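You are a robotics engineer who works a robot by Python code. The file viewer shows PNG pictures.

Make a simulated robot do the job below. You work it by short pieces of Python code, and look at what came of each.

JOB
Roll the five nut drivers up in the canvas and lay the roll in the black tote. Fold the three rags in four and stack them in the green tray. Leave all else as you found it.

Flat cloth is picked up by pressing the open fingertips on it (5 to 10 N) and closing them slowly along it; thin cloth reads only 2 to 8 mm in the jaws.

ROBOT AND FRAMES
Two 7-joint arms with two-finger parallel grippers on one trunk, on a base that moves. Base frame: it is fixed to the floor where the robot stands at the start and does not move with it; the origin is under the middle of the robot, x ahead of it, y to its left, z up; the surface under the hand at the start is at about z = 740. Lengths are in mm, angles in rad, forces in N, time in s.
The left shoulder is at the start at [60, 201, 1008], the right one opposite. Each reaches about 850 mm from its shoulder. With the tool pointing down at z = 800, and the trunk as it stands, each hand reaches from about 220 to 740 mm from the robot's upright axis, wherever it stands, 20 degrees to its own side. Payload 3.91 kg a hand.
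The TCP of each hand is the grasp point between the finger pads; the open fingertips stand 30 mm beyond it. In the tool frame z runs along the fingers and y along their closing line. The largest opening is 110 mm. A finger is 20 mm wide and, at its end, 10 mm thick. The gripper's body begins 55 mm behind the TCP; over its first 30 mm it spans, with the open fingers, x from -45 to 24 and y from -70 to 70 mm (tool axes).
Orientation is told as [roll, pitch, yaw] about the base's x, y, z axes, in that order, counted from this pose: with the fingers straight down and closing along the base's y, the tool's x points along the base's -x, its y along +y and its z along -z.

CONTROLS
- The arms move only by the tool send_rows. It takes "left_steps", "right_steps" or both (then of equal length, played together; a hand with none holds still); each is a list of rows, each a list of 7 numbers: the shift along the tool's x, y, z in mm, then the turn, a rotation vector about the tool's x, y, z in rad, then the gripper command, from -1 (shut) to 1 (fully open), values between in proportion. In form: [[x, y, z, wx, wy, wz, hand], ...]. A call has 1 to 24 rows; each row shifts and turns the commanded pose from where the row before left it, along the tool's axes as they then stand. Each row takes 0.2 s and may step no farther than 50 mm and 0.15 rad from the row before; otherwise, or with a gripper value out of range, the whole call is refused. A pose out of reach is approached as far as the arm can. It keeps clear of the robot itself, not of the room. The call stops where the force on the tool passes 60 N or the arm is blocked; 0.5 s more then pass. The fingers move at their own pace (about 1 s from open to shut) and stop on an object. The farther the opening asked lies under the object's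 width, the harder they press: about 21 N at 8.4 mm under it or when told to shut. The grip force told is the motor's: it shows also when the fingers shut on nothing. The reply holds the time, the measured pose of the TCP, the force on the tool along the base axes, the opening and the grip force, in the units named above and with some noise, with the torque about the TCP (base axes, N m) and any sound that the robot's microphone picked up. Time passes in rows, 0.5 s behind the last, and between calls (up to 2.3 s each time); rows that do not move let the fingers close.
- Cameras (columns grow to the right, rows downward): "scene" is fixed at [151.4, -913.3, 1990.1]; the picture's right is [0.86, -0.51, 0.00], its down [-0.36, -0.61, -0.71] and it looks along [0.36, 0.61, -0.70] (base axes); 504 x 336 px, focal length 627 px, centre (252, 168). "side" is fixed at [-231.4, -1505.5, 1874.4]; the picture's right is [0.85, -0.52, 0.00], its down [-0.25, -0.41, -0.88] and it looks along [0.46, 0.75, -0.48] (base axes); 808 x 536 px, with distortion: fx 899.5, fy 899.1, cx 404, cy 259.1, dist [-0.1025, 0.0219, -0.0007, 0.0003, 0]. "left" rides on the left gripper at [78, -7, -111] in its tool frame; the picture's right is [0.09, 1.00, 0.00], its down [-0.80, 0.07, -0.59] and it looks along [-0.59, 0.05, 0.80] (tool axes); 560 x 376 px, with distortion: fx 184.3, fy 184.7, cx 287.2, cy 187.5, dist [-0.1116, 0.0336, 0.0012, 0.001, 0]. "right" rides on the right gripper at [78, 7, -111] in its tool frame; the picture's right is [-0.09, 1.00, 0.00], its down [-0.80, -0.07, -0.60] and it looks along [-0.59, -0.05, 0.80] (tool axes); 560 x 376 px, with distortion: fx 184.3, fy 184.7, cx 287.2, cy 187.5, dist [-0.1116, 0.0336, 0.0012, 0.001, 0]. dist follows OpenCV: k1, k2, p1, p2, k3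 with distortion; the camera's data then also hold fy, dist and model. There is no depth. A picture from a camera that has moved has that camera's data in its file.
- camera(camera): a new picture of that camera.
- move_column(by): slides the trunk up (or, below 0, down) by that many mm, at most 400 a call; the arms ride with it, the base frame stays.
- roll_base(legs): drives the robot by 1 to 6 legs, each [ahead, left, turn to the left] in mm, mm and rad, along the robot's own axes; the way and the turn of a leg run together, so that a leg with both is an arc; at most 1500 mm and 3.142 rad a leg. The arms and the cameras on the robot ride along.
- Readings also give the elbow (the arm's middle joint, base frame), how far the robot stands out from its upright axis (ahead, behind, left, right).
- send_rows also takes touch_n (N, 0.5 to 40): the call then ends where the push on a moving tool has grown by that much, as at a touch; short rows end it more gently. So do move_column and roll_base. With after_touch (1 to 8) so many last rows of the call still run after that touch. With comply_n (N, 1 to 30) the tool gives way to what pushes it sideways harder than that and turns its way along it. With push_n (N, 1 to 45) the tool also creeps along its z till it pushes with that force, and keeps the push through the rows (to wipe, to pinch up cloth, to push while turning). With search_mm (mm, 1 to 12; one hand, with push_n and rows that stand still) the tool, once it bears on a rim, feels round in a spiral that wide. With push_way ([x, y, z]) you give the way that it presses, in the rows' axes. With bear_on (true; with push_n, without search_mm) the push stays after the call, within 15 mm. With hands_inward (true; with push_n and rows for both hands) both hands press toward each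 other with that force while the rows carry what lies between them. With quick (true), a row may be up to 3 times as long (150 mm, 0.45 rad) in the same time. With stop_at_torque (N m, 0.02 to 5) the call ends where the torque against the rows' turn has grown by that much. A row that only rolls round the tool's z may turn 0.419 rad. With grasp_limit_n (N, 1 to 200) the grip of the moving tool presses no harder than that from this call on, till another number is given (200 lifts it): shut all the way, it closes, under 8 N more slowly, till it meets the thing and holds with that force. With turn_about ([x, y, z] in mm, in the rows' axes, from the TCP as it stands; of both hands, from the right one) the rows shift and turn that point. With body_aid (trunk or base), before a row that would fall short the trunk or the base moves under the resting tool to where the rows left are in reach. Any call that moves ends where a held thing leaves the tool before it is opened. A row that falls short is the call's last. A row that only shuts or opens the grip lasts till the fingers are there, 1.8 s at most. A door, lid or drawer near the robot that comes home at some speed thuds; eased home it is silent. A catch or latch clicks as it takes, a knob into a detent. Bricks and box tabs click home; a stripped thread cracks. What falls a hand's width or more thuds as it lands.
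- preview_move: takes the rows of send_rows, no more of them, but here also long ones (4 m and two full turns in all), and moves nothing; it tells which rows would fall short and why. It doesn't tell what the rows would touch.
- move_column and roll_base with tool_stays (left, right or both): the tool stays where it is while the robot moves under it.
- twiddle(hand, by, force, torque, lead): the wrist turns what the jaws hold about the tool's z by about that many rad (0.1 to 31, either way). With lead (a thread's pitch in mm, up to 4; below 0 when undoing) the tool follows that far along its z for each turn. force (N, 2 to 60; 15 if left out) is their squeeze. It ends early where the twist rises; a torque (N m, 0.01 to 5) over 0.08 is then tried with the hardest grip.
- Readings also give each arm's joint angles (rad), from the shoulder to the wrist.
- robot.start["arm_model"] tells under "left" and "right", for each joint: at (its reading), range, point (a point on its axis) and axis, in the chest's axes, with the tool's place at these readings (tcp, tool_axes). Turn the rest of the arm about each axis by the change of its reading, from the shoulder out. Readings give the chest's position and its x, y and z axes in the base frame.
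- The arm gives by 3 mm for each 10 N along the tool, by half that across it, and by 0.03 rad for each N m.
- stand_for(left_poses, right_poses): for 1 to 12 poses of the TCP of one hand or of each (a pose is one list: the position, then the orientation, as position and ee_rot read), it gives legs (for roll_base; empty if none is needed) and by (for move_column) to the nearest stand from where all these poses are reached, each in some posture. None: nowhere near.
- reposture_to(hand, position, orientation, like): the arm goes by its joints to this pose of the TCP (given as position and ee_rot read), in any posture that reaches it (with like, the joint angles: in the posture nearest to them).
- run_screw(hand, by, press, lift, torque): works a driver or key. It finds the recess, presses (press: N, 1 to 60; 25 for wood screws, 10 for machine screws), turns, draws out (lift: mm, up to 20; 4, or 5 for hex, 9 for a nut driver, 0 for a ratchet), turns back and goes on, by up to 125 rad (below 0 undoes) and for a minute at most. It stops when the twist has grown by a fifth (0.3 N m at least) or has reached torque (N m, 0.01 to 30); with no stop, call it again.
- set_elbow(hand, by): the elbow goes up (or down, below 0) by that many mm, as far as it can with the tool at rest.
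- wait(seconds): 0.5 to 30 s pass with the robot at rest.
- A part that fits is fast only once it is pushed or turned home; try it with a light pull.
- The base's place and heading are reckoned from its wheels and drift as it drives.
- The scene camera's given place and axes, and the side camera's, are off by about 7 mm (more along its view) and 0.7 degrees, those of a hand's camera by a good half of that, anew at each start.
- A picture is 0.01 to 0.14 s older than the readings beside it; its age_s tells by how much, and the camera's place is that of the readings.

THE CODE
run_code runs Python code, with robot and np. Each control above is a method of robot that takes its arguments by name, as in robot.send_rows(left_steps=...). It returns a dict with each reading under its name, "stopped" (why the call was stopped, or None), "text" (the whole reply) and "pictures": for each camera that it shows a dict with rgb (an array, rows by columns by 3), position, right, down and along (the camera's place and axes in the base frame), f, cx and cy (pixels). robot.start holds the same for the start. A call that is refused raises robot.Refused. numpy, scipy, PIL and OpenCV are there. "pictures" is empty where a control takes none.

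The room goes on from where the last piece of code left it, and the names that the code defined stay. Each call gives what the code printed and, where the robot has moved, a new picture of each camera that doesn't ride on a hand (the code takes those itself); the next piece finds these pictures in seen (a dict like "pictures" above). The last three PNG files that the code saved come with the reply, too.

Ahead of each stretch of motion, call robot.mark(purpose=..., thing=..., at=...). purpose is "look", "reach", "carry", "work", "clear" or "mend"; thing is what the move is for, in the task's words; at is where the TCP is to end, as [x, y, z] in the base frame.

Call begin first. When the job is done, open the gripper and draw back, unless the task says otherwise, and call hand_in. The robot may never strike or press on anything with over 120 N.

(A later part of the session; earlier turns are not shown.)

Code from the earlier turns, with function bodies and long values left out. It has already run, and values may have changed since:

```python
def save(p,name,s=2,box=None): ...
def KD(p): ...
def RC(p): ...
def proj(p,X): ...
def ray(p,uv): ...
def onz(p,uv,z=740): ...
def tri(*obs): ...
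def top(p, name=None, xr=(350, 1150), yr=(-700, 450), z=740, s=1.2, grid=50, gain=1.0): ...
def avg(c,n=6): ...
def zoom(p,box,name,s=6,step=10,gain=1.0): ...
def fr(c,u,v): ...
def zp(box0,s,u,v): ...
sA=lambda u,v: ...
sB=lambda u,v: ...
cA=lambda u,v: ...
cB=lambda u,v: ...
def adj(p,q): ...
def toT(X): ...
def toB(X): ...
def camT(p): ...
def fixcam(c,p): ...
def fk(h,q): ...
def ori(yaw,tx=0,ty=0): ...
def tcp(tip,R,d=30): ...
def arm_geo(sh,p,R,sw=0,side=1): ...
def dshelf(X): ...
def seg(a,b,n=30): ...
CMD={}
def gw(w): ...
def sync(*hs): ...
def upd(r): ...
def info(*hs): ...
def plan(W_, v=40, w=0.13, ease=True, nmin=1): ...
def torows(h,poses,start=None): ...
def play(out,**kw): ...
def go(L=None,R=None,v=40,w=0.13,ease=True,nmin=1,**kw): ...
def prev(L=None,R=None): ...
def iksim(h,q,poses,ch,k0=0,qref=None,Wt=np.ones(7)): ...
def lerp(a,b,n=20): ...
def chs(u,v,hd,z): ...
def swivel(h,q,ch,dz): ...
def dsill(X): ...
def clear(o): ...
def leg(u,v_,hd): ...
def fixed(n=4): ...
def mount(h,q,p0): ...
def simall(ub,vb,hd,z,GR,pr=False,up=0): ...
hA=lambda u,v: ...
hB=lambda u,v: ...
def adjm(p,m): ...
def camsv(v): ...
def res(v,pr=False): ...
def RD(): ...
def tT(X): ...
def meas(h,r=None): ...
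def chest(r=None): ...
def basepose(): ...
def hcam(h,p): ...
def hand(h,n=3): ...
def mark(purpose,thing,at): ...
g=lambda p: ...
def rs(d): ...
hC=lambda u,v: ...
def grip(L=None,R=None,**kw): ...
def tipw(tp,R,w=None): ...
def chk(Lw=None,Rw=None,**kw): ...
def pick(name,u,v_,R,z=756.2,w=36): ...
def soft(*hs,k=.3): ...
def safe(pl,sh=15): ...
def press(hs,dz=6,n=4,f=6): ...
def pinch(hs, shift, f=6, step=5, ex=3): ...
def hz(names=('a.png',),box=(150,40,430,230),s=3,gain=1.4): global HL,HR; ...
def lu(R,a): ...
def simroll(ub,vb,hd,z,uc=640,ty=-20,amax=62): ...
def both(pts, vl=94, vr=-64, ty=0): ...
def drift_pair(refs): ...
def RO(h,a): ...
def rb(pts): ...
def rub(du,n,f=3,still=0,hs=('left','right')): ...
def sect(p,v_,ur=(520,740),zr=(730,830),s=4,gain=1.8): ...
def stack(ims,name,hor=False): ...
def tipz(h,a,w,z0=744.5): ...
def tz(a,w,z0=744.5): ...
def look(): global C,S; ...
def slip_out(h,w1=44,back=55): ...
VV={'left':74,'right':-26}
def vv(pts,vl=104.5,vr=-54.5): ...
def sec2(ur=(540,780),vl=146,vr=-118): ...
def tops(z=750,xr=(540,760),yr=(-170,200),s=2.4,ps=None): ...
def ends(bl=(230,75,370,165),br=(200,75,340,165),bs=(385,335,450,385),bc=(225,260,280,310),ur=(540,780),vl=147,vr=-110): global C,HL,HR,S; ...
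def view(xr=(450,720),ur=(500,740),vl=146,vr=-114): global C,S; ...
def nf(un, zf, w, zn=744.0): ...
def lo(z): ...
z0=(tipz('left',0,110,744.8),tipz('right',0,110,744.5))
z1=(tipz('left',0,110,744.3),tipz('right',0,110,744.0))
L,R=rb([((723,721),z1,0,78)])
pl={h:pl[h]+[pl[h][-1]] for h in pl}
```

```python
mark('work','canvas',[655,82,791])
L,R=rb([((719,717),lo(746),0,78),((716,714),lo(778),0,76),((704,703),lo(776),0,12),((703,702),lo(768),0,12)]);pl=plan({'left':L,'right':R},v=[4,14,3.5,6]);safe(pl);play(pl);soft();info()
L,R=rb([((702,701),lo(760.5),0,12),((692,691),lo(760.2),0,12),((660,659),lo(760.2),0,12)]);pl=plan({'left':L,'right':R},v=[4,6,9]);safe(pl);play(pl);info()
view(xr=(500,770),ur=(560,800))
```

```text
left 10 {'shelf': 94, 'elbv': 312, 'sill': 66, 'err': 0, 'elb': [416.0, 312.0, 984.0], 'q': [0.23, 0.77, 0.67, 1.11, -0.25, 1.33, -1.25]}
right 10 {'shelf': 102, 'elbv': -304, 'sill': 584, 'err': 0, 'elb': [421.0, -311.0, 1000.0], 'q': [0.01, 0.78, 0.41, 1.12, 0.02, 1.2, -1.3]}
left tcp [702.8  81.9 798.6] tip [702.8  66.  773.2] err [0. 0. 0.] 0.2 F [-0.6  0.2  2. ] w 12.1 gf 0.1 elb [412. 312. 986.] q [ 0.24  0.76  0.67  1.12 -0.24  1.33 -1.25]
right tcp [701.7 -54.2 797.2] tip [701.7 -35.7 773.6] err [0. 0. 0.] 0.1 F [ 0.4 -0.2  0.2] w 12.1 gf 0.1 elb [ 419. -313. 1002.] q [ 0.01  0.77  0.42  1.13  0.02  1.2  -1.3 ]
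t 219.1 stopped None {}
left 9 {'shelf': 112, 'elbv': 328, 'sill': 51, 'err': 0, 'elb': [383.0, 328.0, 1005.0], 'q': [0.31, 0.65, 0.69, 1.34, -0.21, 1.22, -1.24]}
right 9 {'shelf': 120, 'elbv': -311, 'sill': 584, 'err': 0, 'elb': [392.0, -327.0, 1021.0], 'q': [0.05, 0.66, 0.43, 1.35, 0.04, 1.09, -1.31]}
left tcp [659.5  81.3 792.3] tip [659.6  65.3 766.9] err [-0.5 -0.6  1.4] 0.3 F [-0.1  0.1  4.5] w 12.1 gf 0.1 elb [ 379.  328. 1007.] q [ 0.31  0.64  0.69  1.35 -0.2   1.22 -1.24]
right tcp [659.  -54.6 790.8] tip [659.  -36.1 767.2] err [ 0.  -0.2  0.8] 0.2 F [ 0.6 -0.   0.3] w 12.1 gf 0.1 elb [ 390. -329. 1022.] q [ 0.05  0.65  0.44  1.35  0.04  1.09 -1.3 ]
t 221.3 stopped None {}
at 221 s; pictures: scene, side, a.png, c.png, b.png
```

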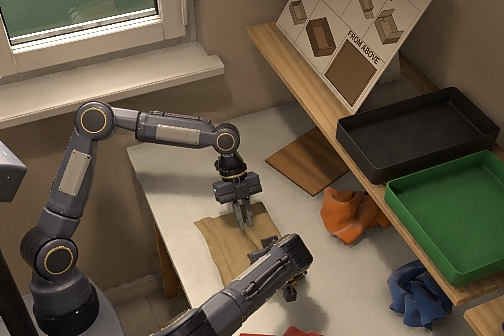

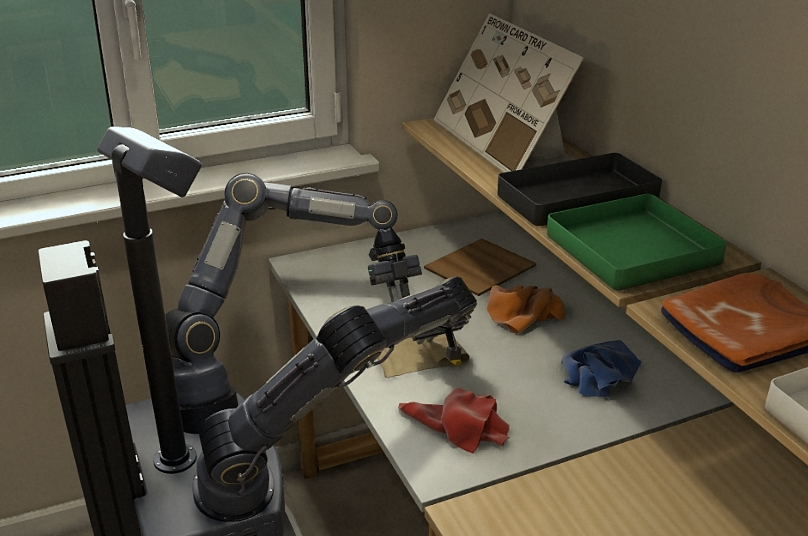

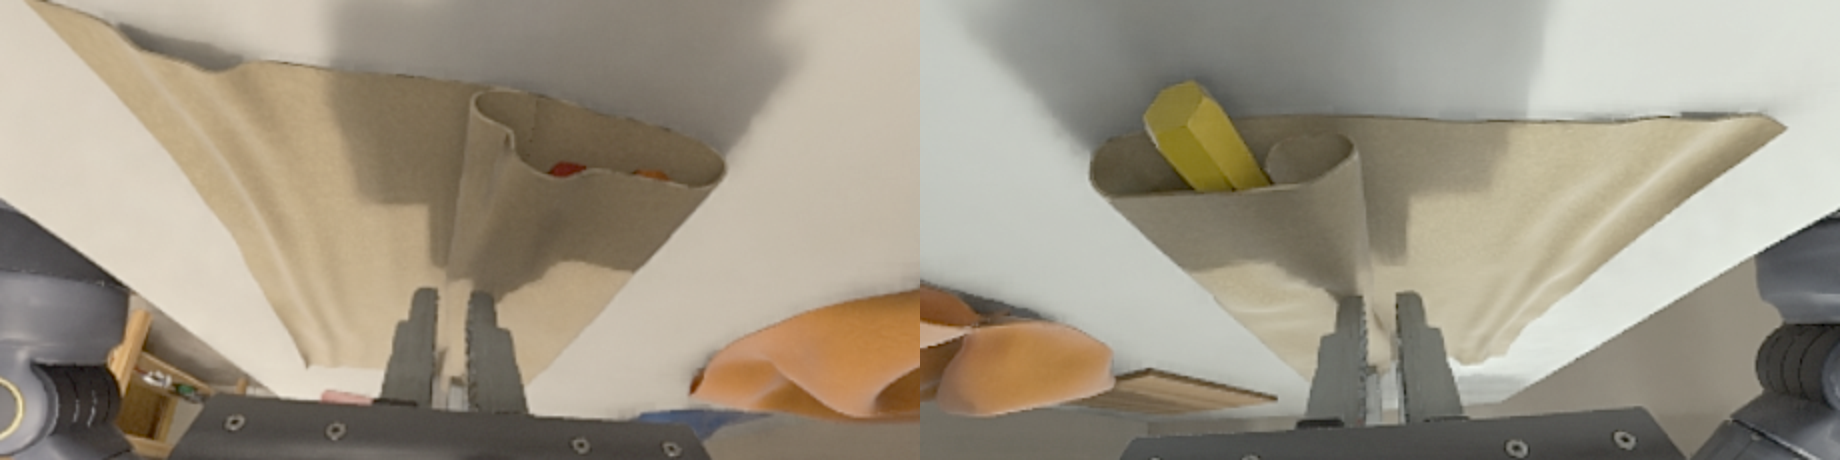

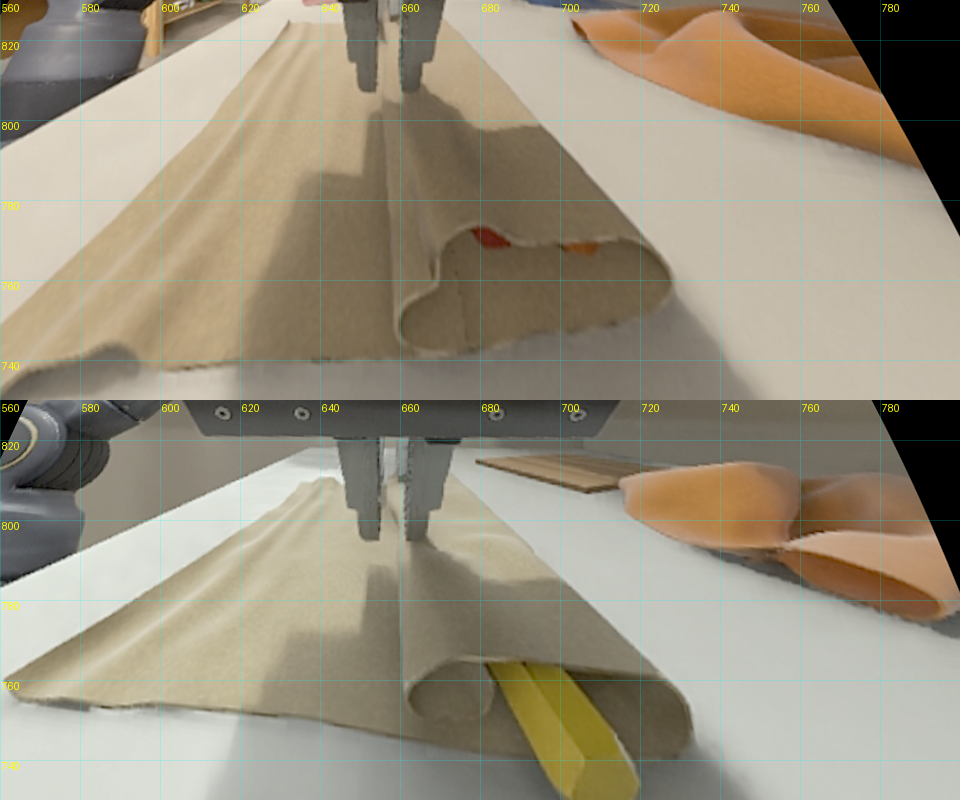

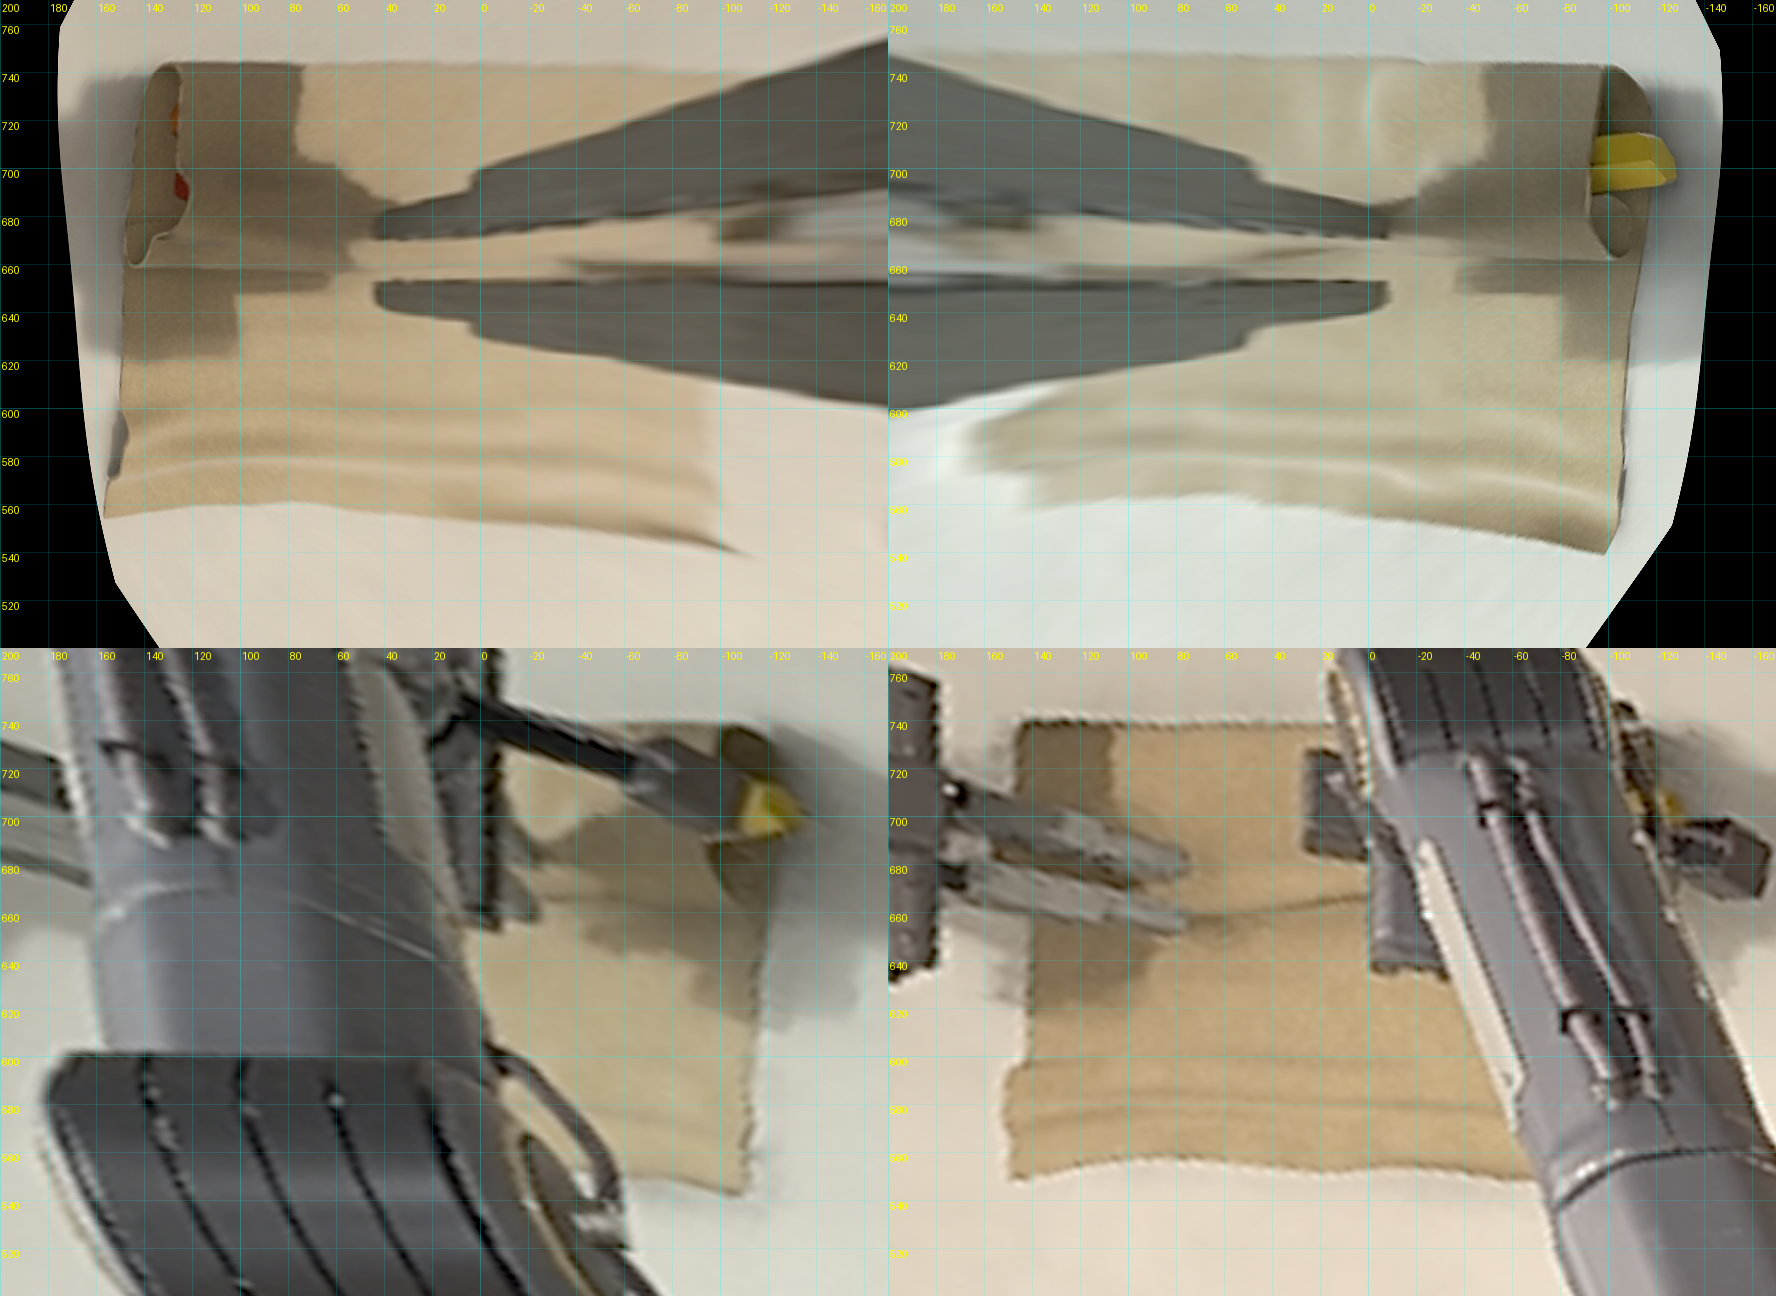

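```python
mark('work','canvas',[578,82,791])
L,R=rb([((664,663),lo(775),0,14),((725,724),lo(779),0,20),((736,735),lo(770),0,20)]);pl=plan({'left':L,'right':R},v=[12,25,10]);safe(pl);play(pl);soft()
L,R=rb([((733,732),lo(761.5),0,20),((722,721),lo(760.7),0,20),((580,579),lo(760.7),0,20)]);pl=plan({'left':L,'right':R},v=[5,8,14]);safe(pl);play(pl);info()
view(xr=(480,750),ur=(520,760))
```

```text
left 7 {'shelf': 80, 'elbv': 327, 'sill': 53, 'err': 0, 'elb': [441.0, 293.0, 964.0], 'q': [0.17, 0.87, 0.64, 0.9, -0.28, 1.42, -1.27]}
right 7 {'shelf': 88, 'elbv': -295, 'sill': 584, 'err': 0, 'elb': [445.0, -295.0, 978.0], 'q': [-0.02, 0.88, 0.4, 0.92, -0.01, 1.3, -1.3]}
left 15 {'shelf': 82, 'elbv': 339, 'sill': 49, 'err': 0, 'elb': [316.0, 339.0, 1042.0], 'q': [0.43, 0.43, 0.75, 1.67, -0.1, 1.09, -1.26]}
right 15 {'shelf': 91, 'elbv': -296, 'sill': 584, 'err': 0, 'elb': [333.0, -344.0, 1053.0], 'q': [0.11, 0.46, 0.49, 1.68, 0.11, 0.95, -1.31]}
left tcp [579.1  82.6 790.4] tip [579.1  66.6 765. ] err [-0.9  0.7 -1. ] 0.3 F [-0.2 -0.   0.8] w 19.8 gf 0.1 elb [ 313.  339. 1042.] q [ 0.45  0.43  0.77  1.68 -0.1   1.09 -1.26]
right tcp [578.4 -54.1 790.4] tip [578.5 -35.7 766.7] err [-0.6  0.3 -0.1] 0.2 F [ 0.5 -0.   0.2] w 20.2 gf 0.0 elb [ 330. -345. 1054.] q [ 0.11  0.45  0.49  1.69  0.11  0.95 -1.3 ]
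t 227.0 stopped None {}
at 227 s; pictures: scene, side, a.png, c.png, b.png
```

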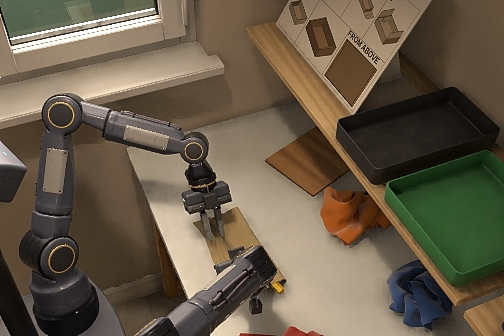

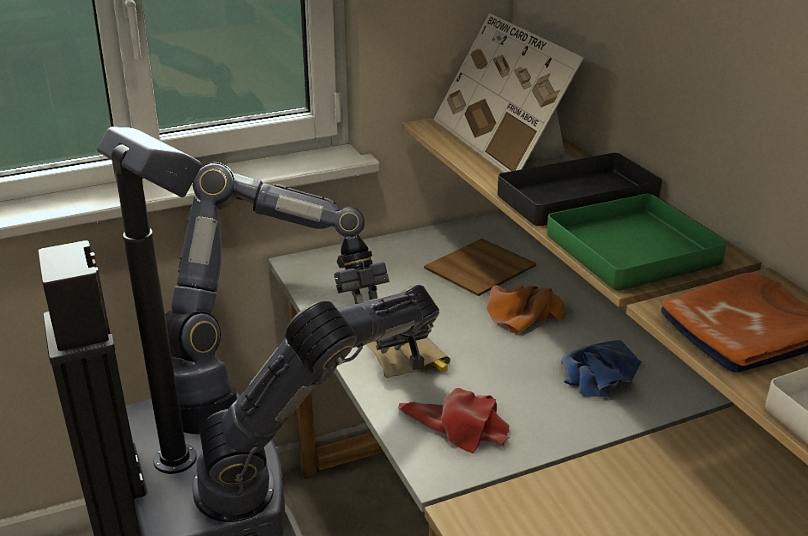

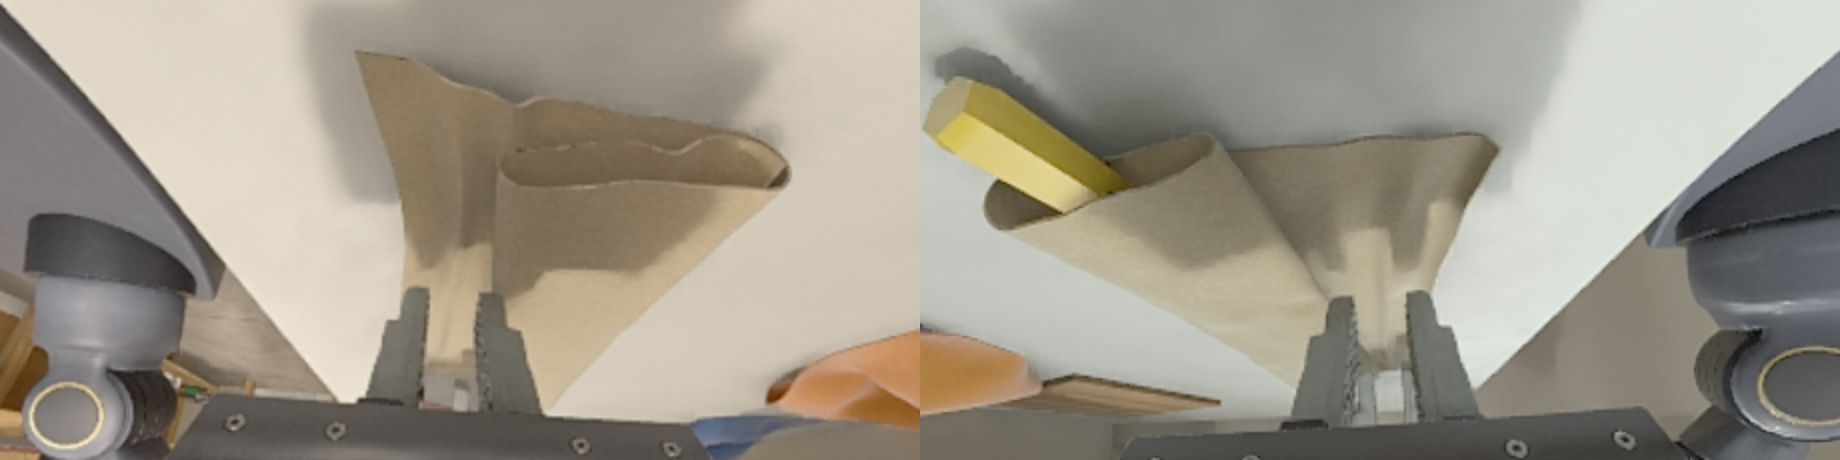

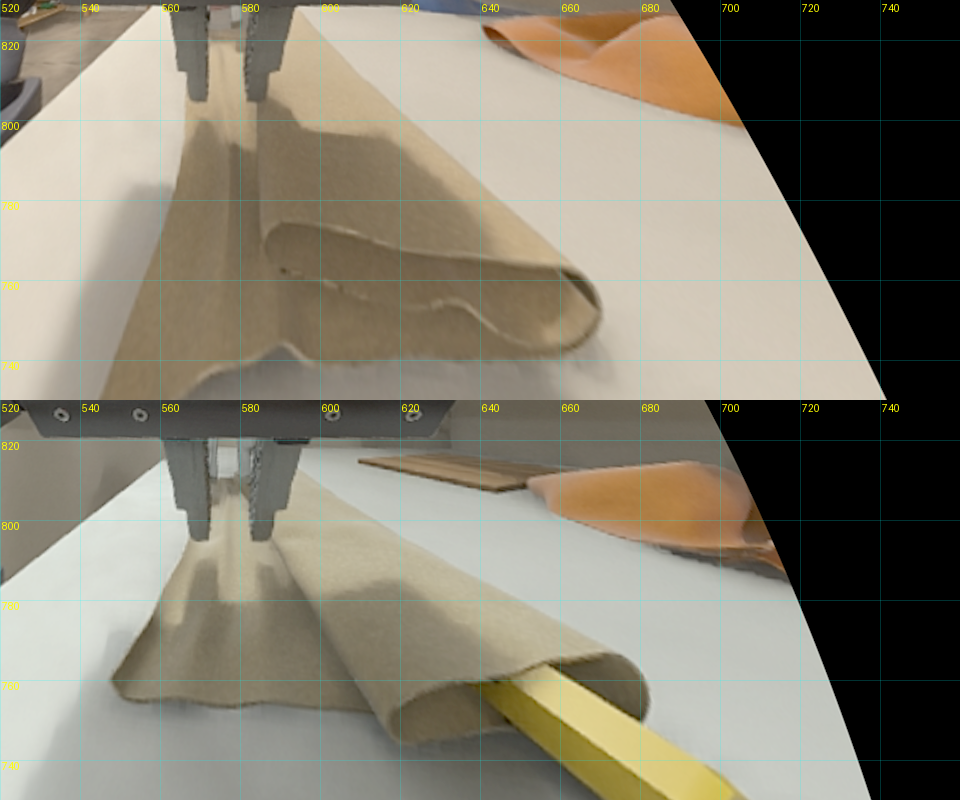

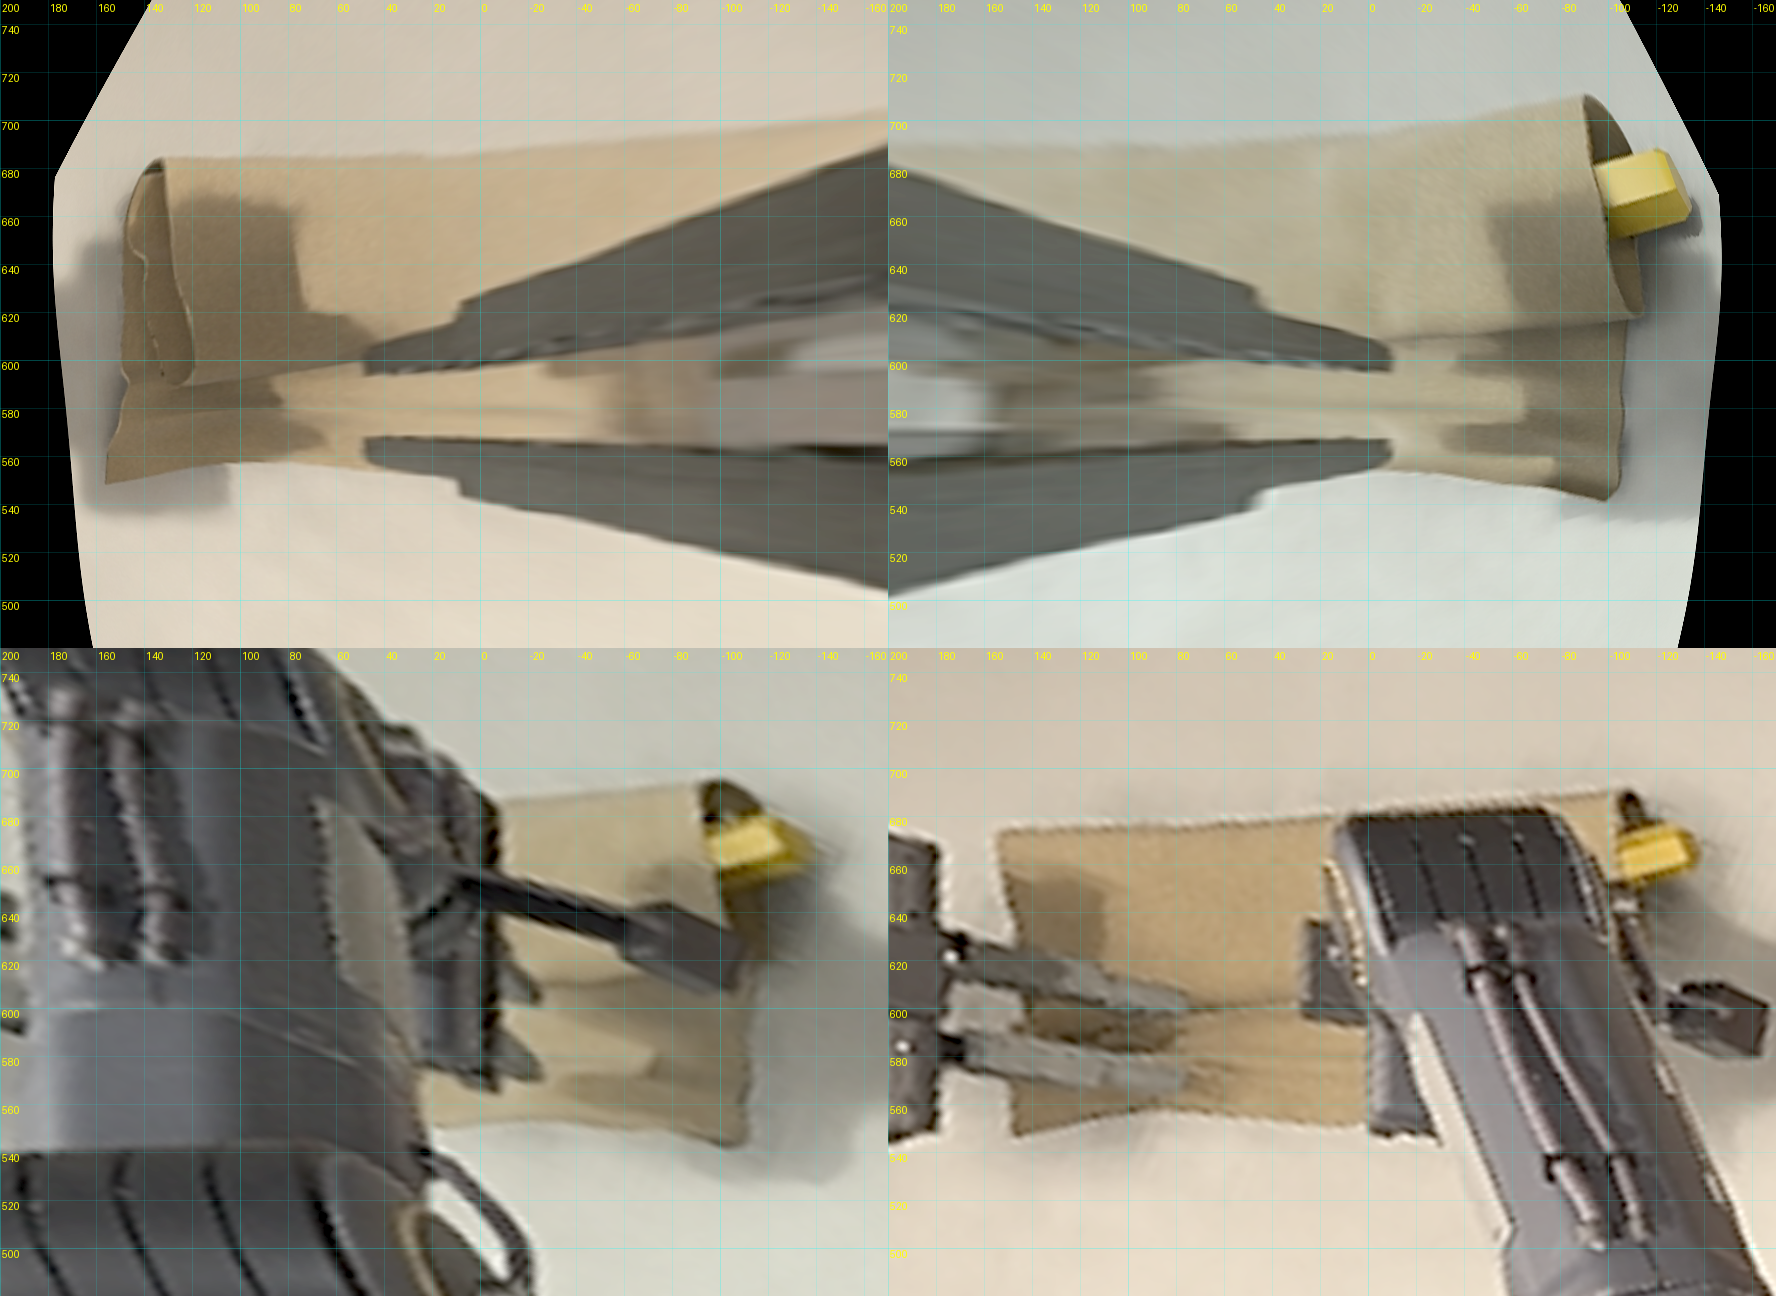

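```python
VV['right']=-54
mark('work','canvas',[530,82,791])
L,R=rb([((584,584),lo(776),0,20),((660,682),lo(779),0,(20,30)),((670,693),lo(771),0,(20,30))]);pl=plan({'left':L,'right':R},v=[12,25,10]);safe(pl);play(pl);soft()
L,R=rb([((667,689),lo(762),0,(20,30)),((657,677),(lo(761.5)[0],lo(760.5)[1]),0,(20,30)),((560,555),(lo(761.5)[0],lo(760.5)[1]),0,(20,30))]);pl=plan({'left':L,'right':R},v=[5,8,14]);safe(pl);play(pl);info()
view(xr=(450,720),ur=(480,720))
```

```text
left 9 {'shelf': 139, 'elbv': 339, 'sill': 51, 'err': 0, 'elb': [389.0, 324.0, 1001.0], 'q': [0.29, 0.68, 0.7, 1.27, -0.22, 1.27, -1.23]}
right 9 {'shelf': 124, 'elbv': -324, 'sill': 589, 'err': 0, 'elb': [410.0, -324.0, 1005.0], 'q': [0.06, 0.74, 0.43, 1.16, 0.02, 1.21, -1.32]}
left 14 {'shelf': 141, 'elbv': 340, 'sill': 48, 'err': 0, 'elb': [299.0, 339.0, 1050.0], 'q': [0.47, 0.38, 0.78, 1.74, -0.07, 1.07, -1.27]}
right 14 {'shelf': 125, 'elbv': -325, 'sill': 602, 'err': 0, 'elb': [307.0, -353.0, 1062.0], 'q': [0.18, 0.38, 0.51, 1.77, 0.14, 0.95, -1.36]}
left tcp [560.2  81.9 792.2] tip [560.3  65.9 766.8] err [ 0.2 -0.  -0. ] 0.3 F [-0.2 -0.5  2.8] w 20.0 gf 0.5 elb [ 295.  337. 1051.] q [ 0.47  0.37  0.78  1.74 -0.06  1.07 -1.28]
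right tcp [554.6 -72.5 789.2] tip [554.5 -54.1 765.6] err [-0.4 -0.1 -1.1] 0.1 F [ 0.6 -0.1  0.3] w 30.1 gf 0.0 elb [ 305. -355. 1062.] q [ 0.18  0.38  0.52  1.78  0.15  0.95 -1.36]
t 232.4 stopped None {}
at 232 s; pictures: scene, side, a.png, c.png, b.png
```

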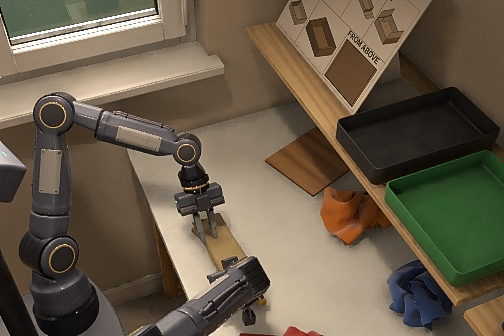

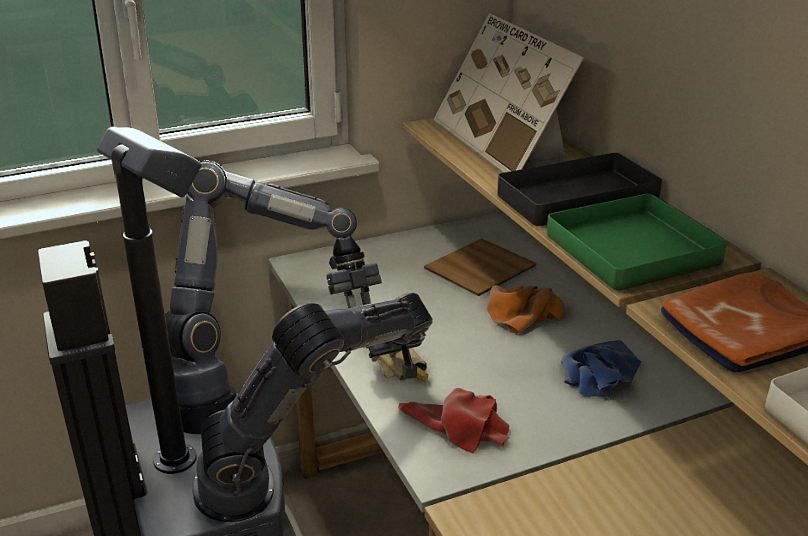

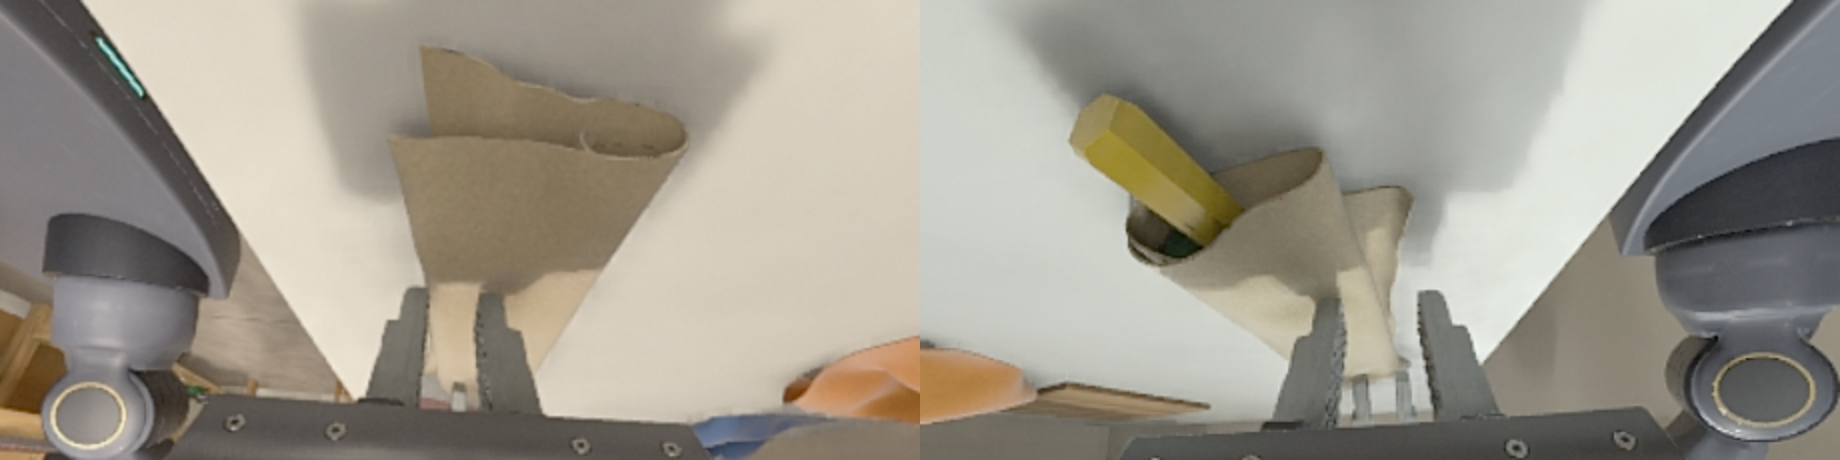

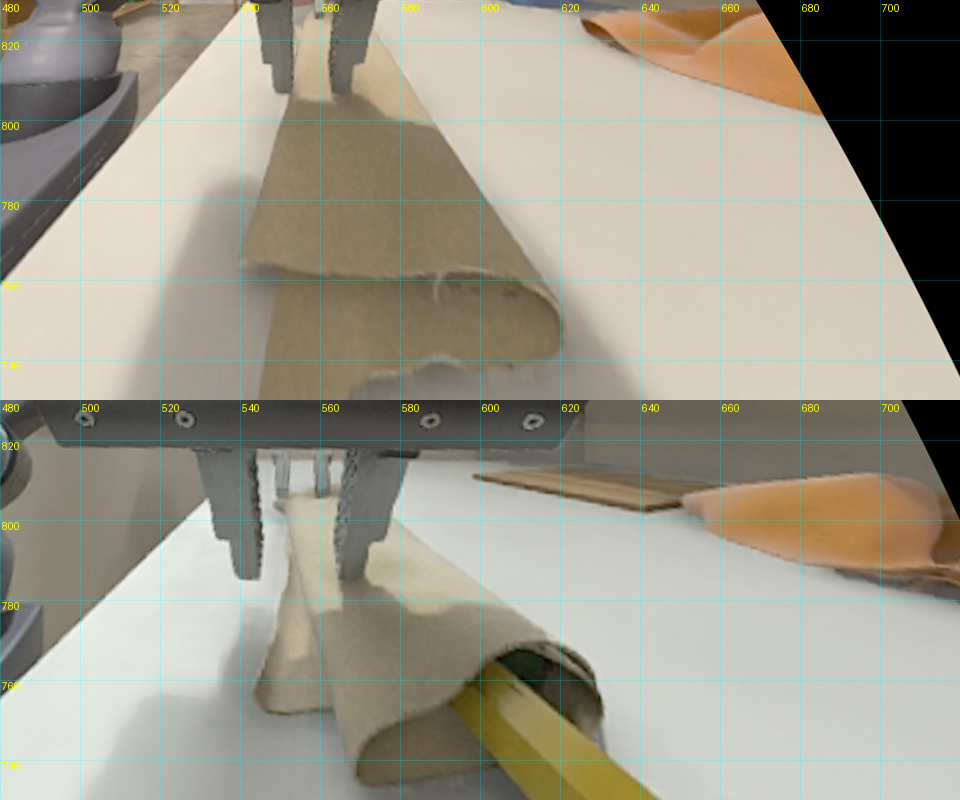

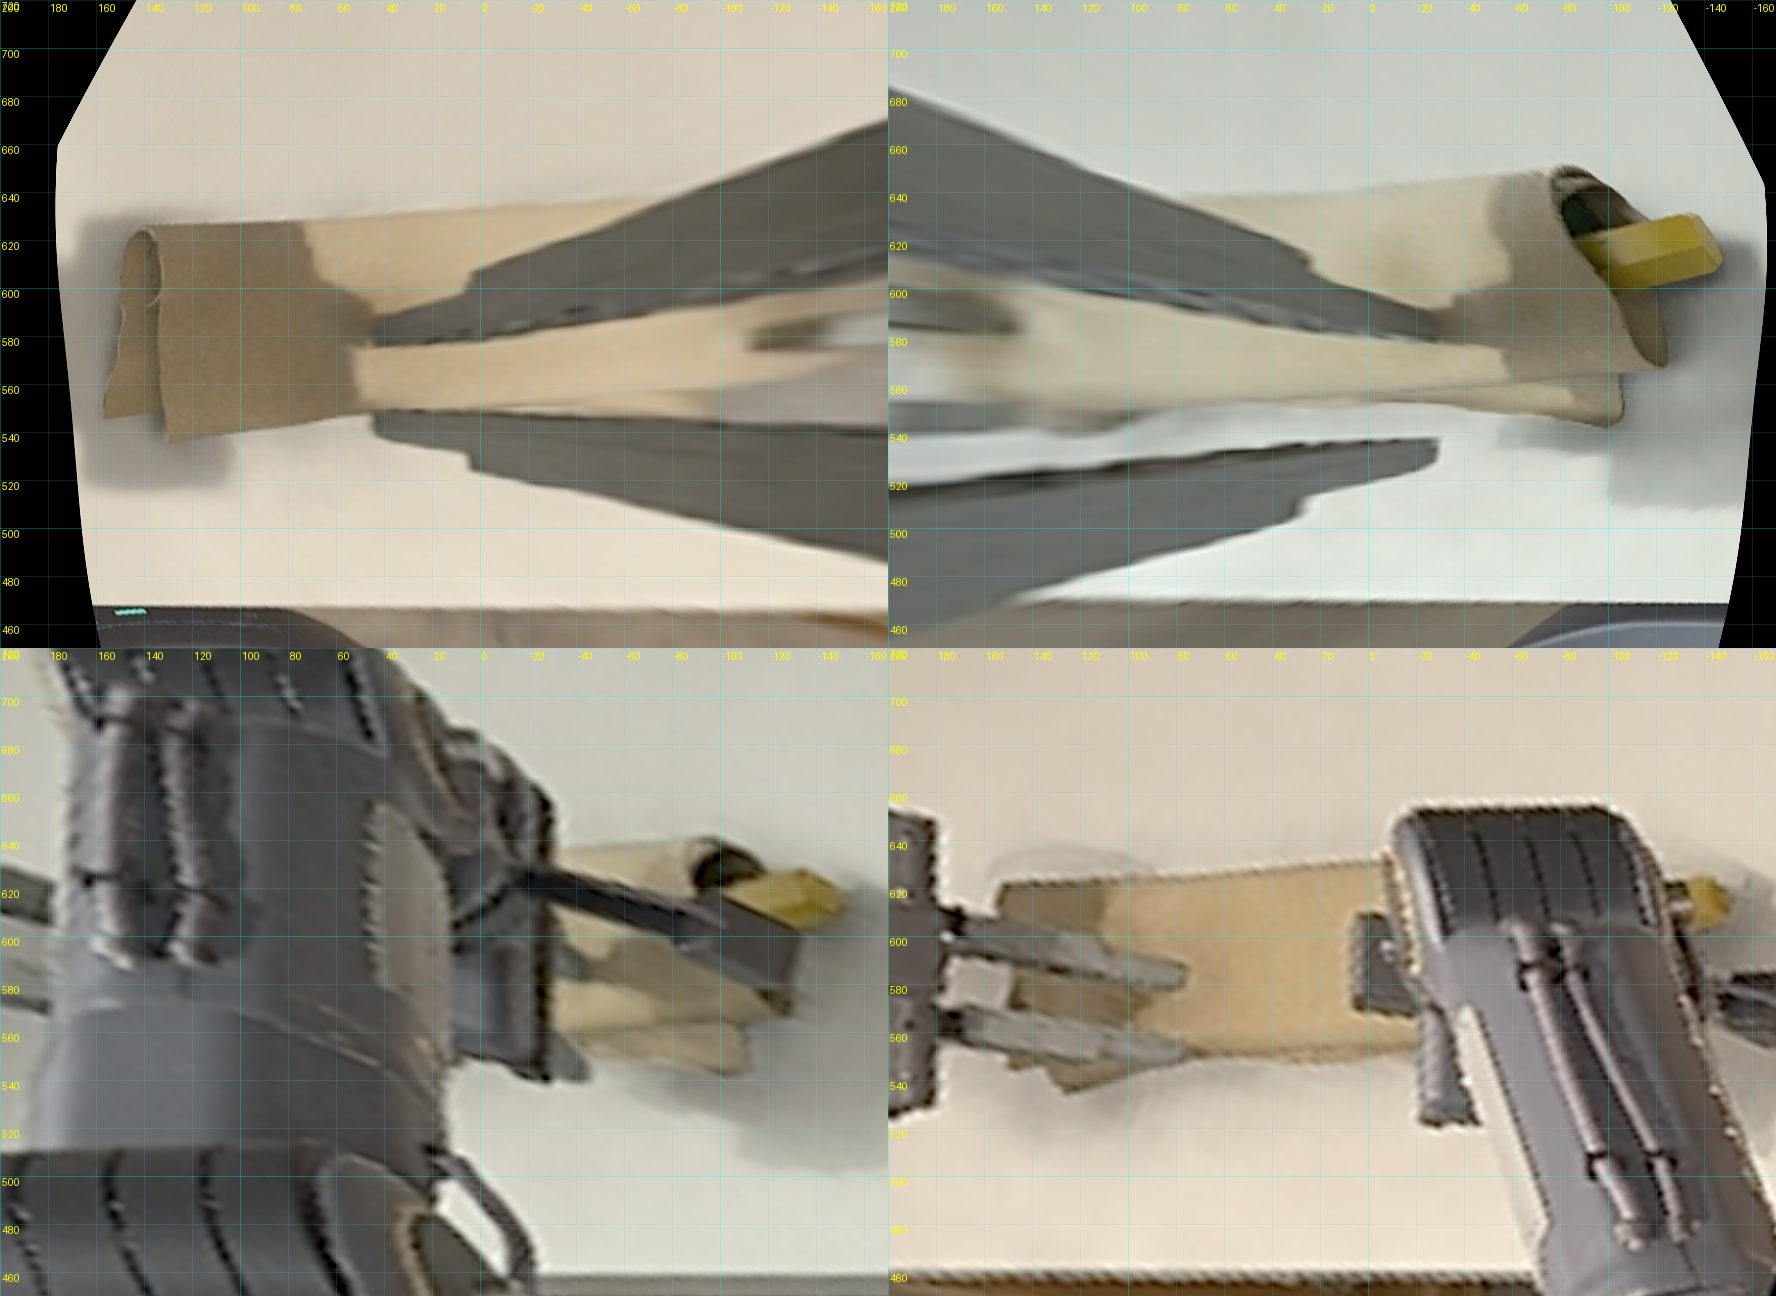

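```python
VV['right']=-30
mark('work','canvas',[530,-48,791])
_,R=rb([(558,lo(778),0,28),(620,lo(781),0,24),(630,lo(772),0,24)]);pl=plan({'right':R},v=[12,25,10]);safe(pl);play(pl);soft('right')
zl=lo(761.3)[0];zr=lo(761.)[1]
L,R=rb([((560,627),(zl,zr+1.5),0,(20,24)),((560,617),(zl,zr),0,(20,24)),((558,578),(zl,zr),0,(20,24)),((512,524),(zl,zr),0,(20,24))]);pl=plan({'left':L,'right':R},v=[5,8,13,13]);safe(pl);play(pl);info()
view(xr=(450,720),ur=(460,700))
```

```text
right 8 {'shelf': 181, 'elbv': -333, 'sill': 578, 'err': 0, 'elb': [371.0, -333.0, 1034.0], 'q': [0.06, 0.59, 0.47, 1.45, 0.05, 1.06, -1.27]}
left 12 {'shelf': 246, 'elbv': 338, 'sill': 58, 'err': 0, 'elb': [252.0, 329.0, 1070.0], 'q': [0.55, 0.23, 0.82, 1.9, 0.04, 1.03, -1.34]}
right 12 {'shelf': 183, 'elbv': -333, 'sill': 577, 'err': 0, 'elb': [293.0, -349.0, 1069.0], 'q': [0.14, 0.33, 0.55, 1.87, 0.16, 0.88, -1.3]}
left tcp [511.7  81.8 791.7] tip [511.8  65.8 766.3] err [-0.3 -0.1 -0.3] 0.3 F [-0.1 -0.2  1.2] w 19.8 gf 0.0 elb [ 249.  326. 1071.] q [ 0.55  0.22  0.82  1.91  0.05  1.02 -1.34]
right tcp [524.2 -48.8 791.3] tip [524.3 -30.2 767.7] err [ 0.2 -0.3  0.5] 0.3 F [ 0.5 -0.2  0.4] w 22.7 gf 0.0 elb [ 291. -350. 1070.] q [ 0.14  0.32  0.55  1.87  0.17  0.88 -1.3 ]
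t 237.2 stopped None {}
at 237 s; pictures: scene, side, a.png, c.png, b.png
```

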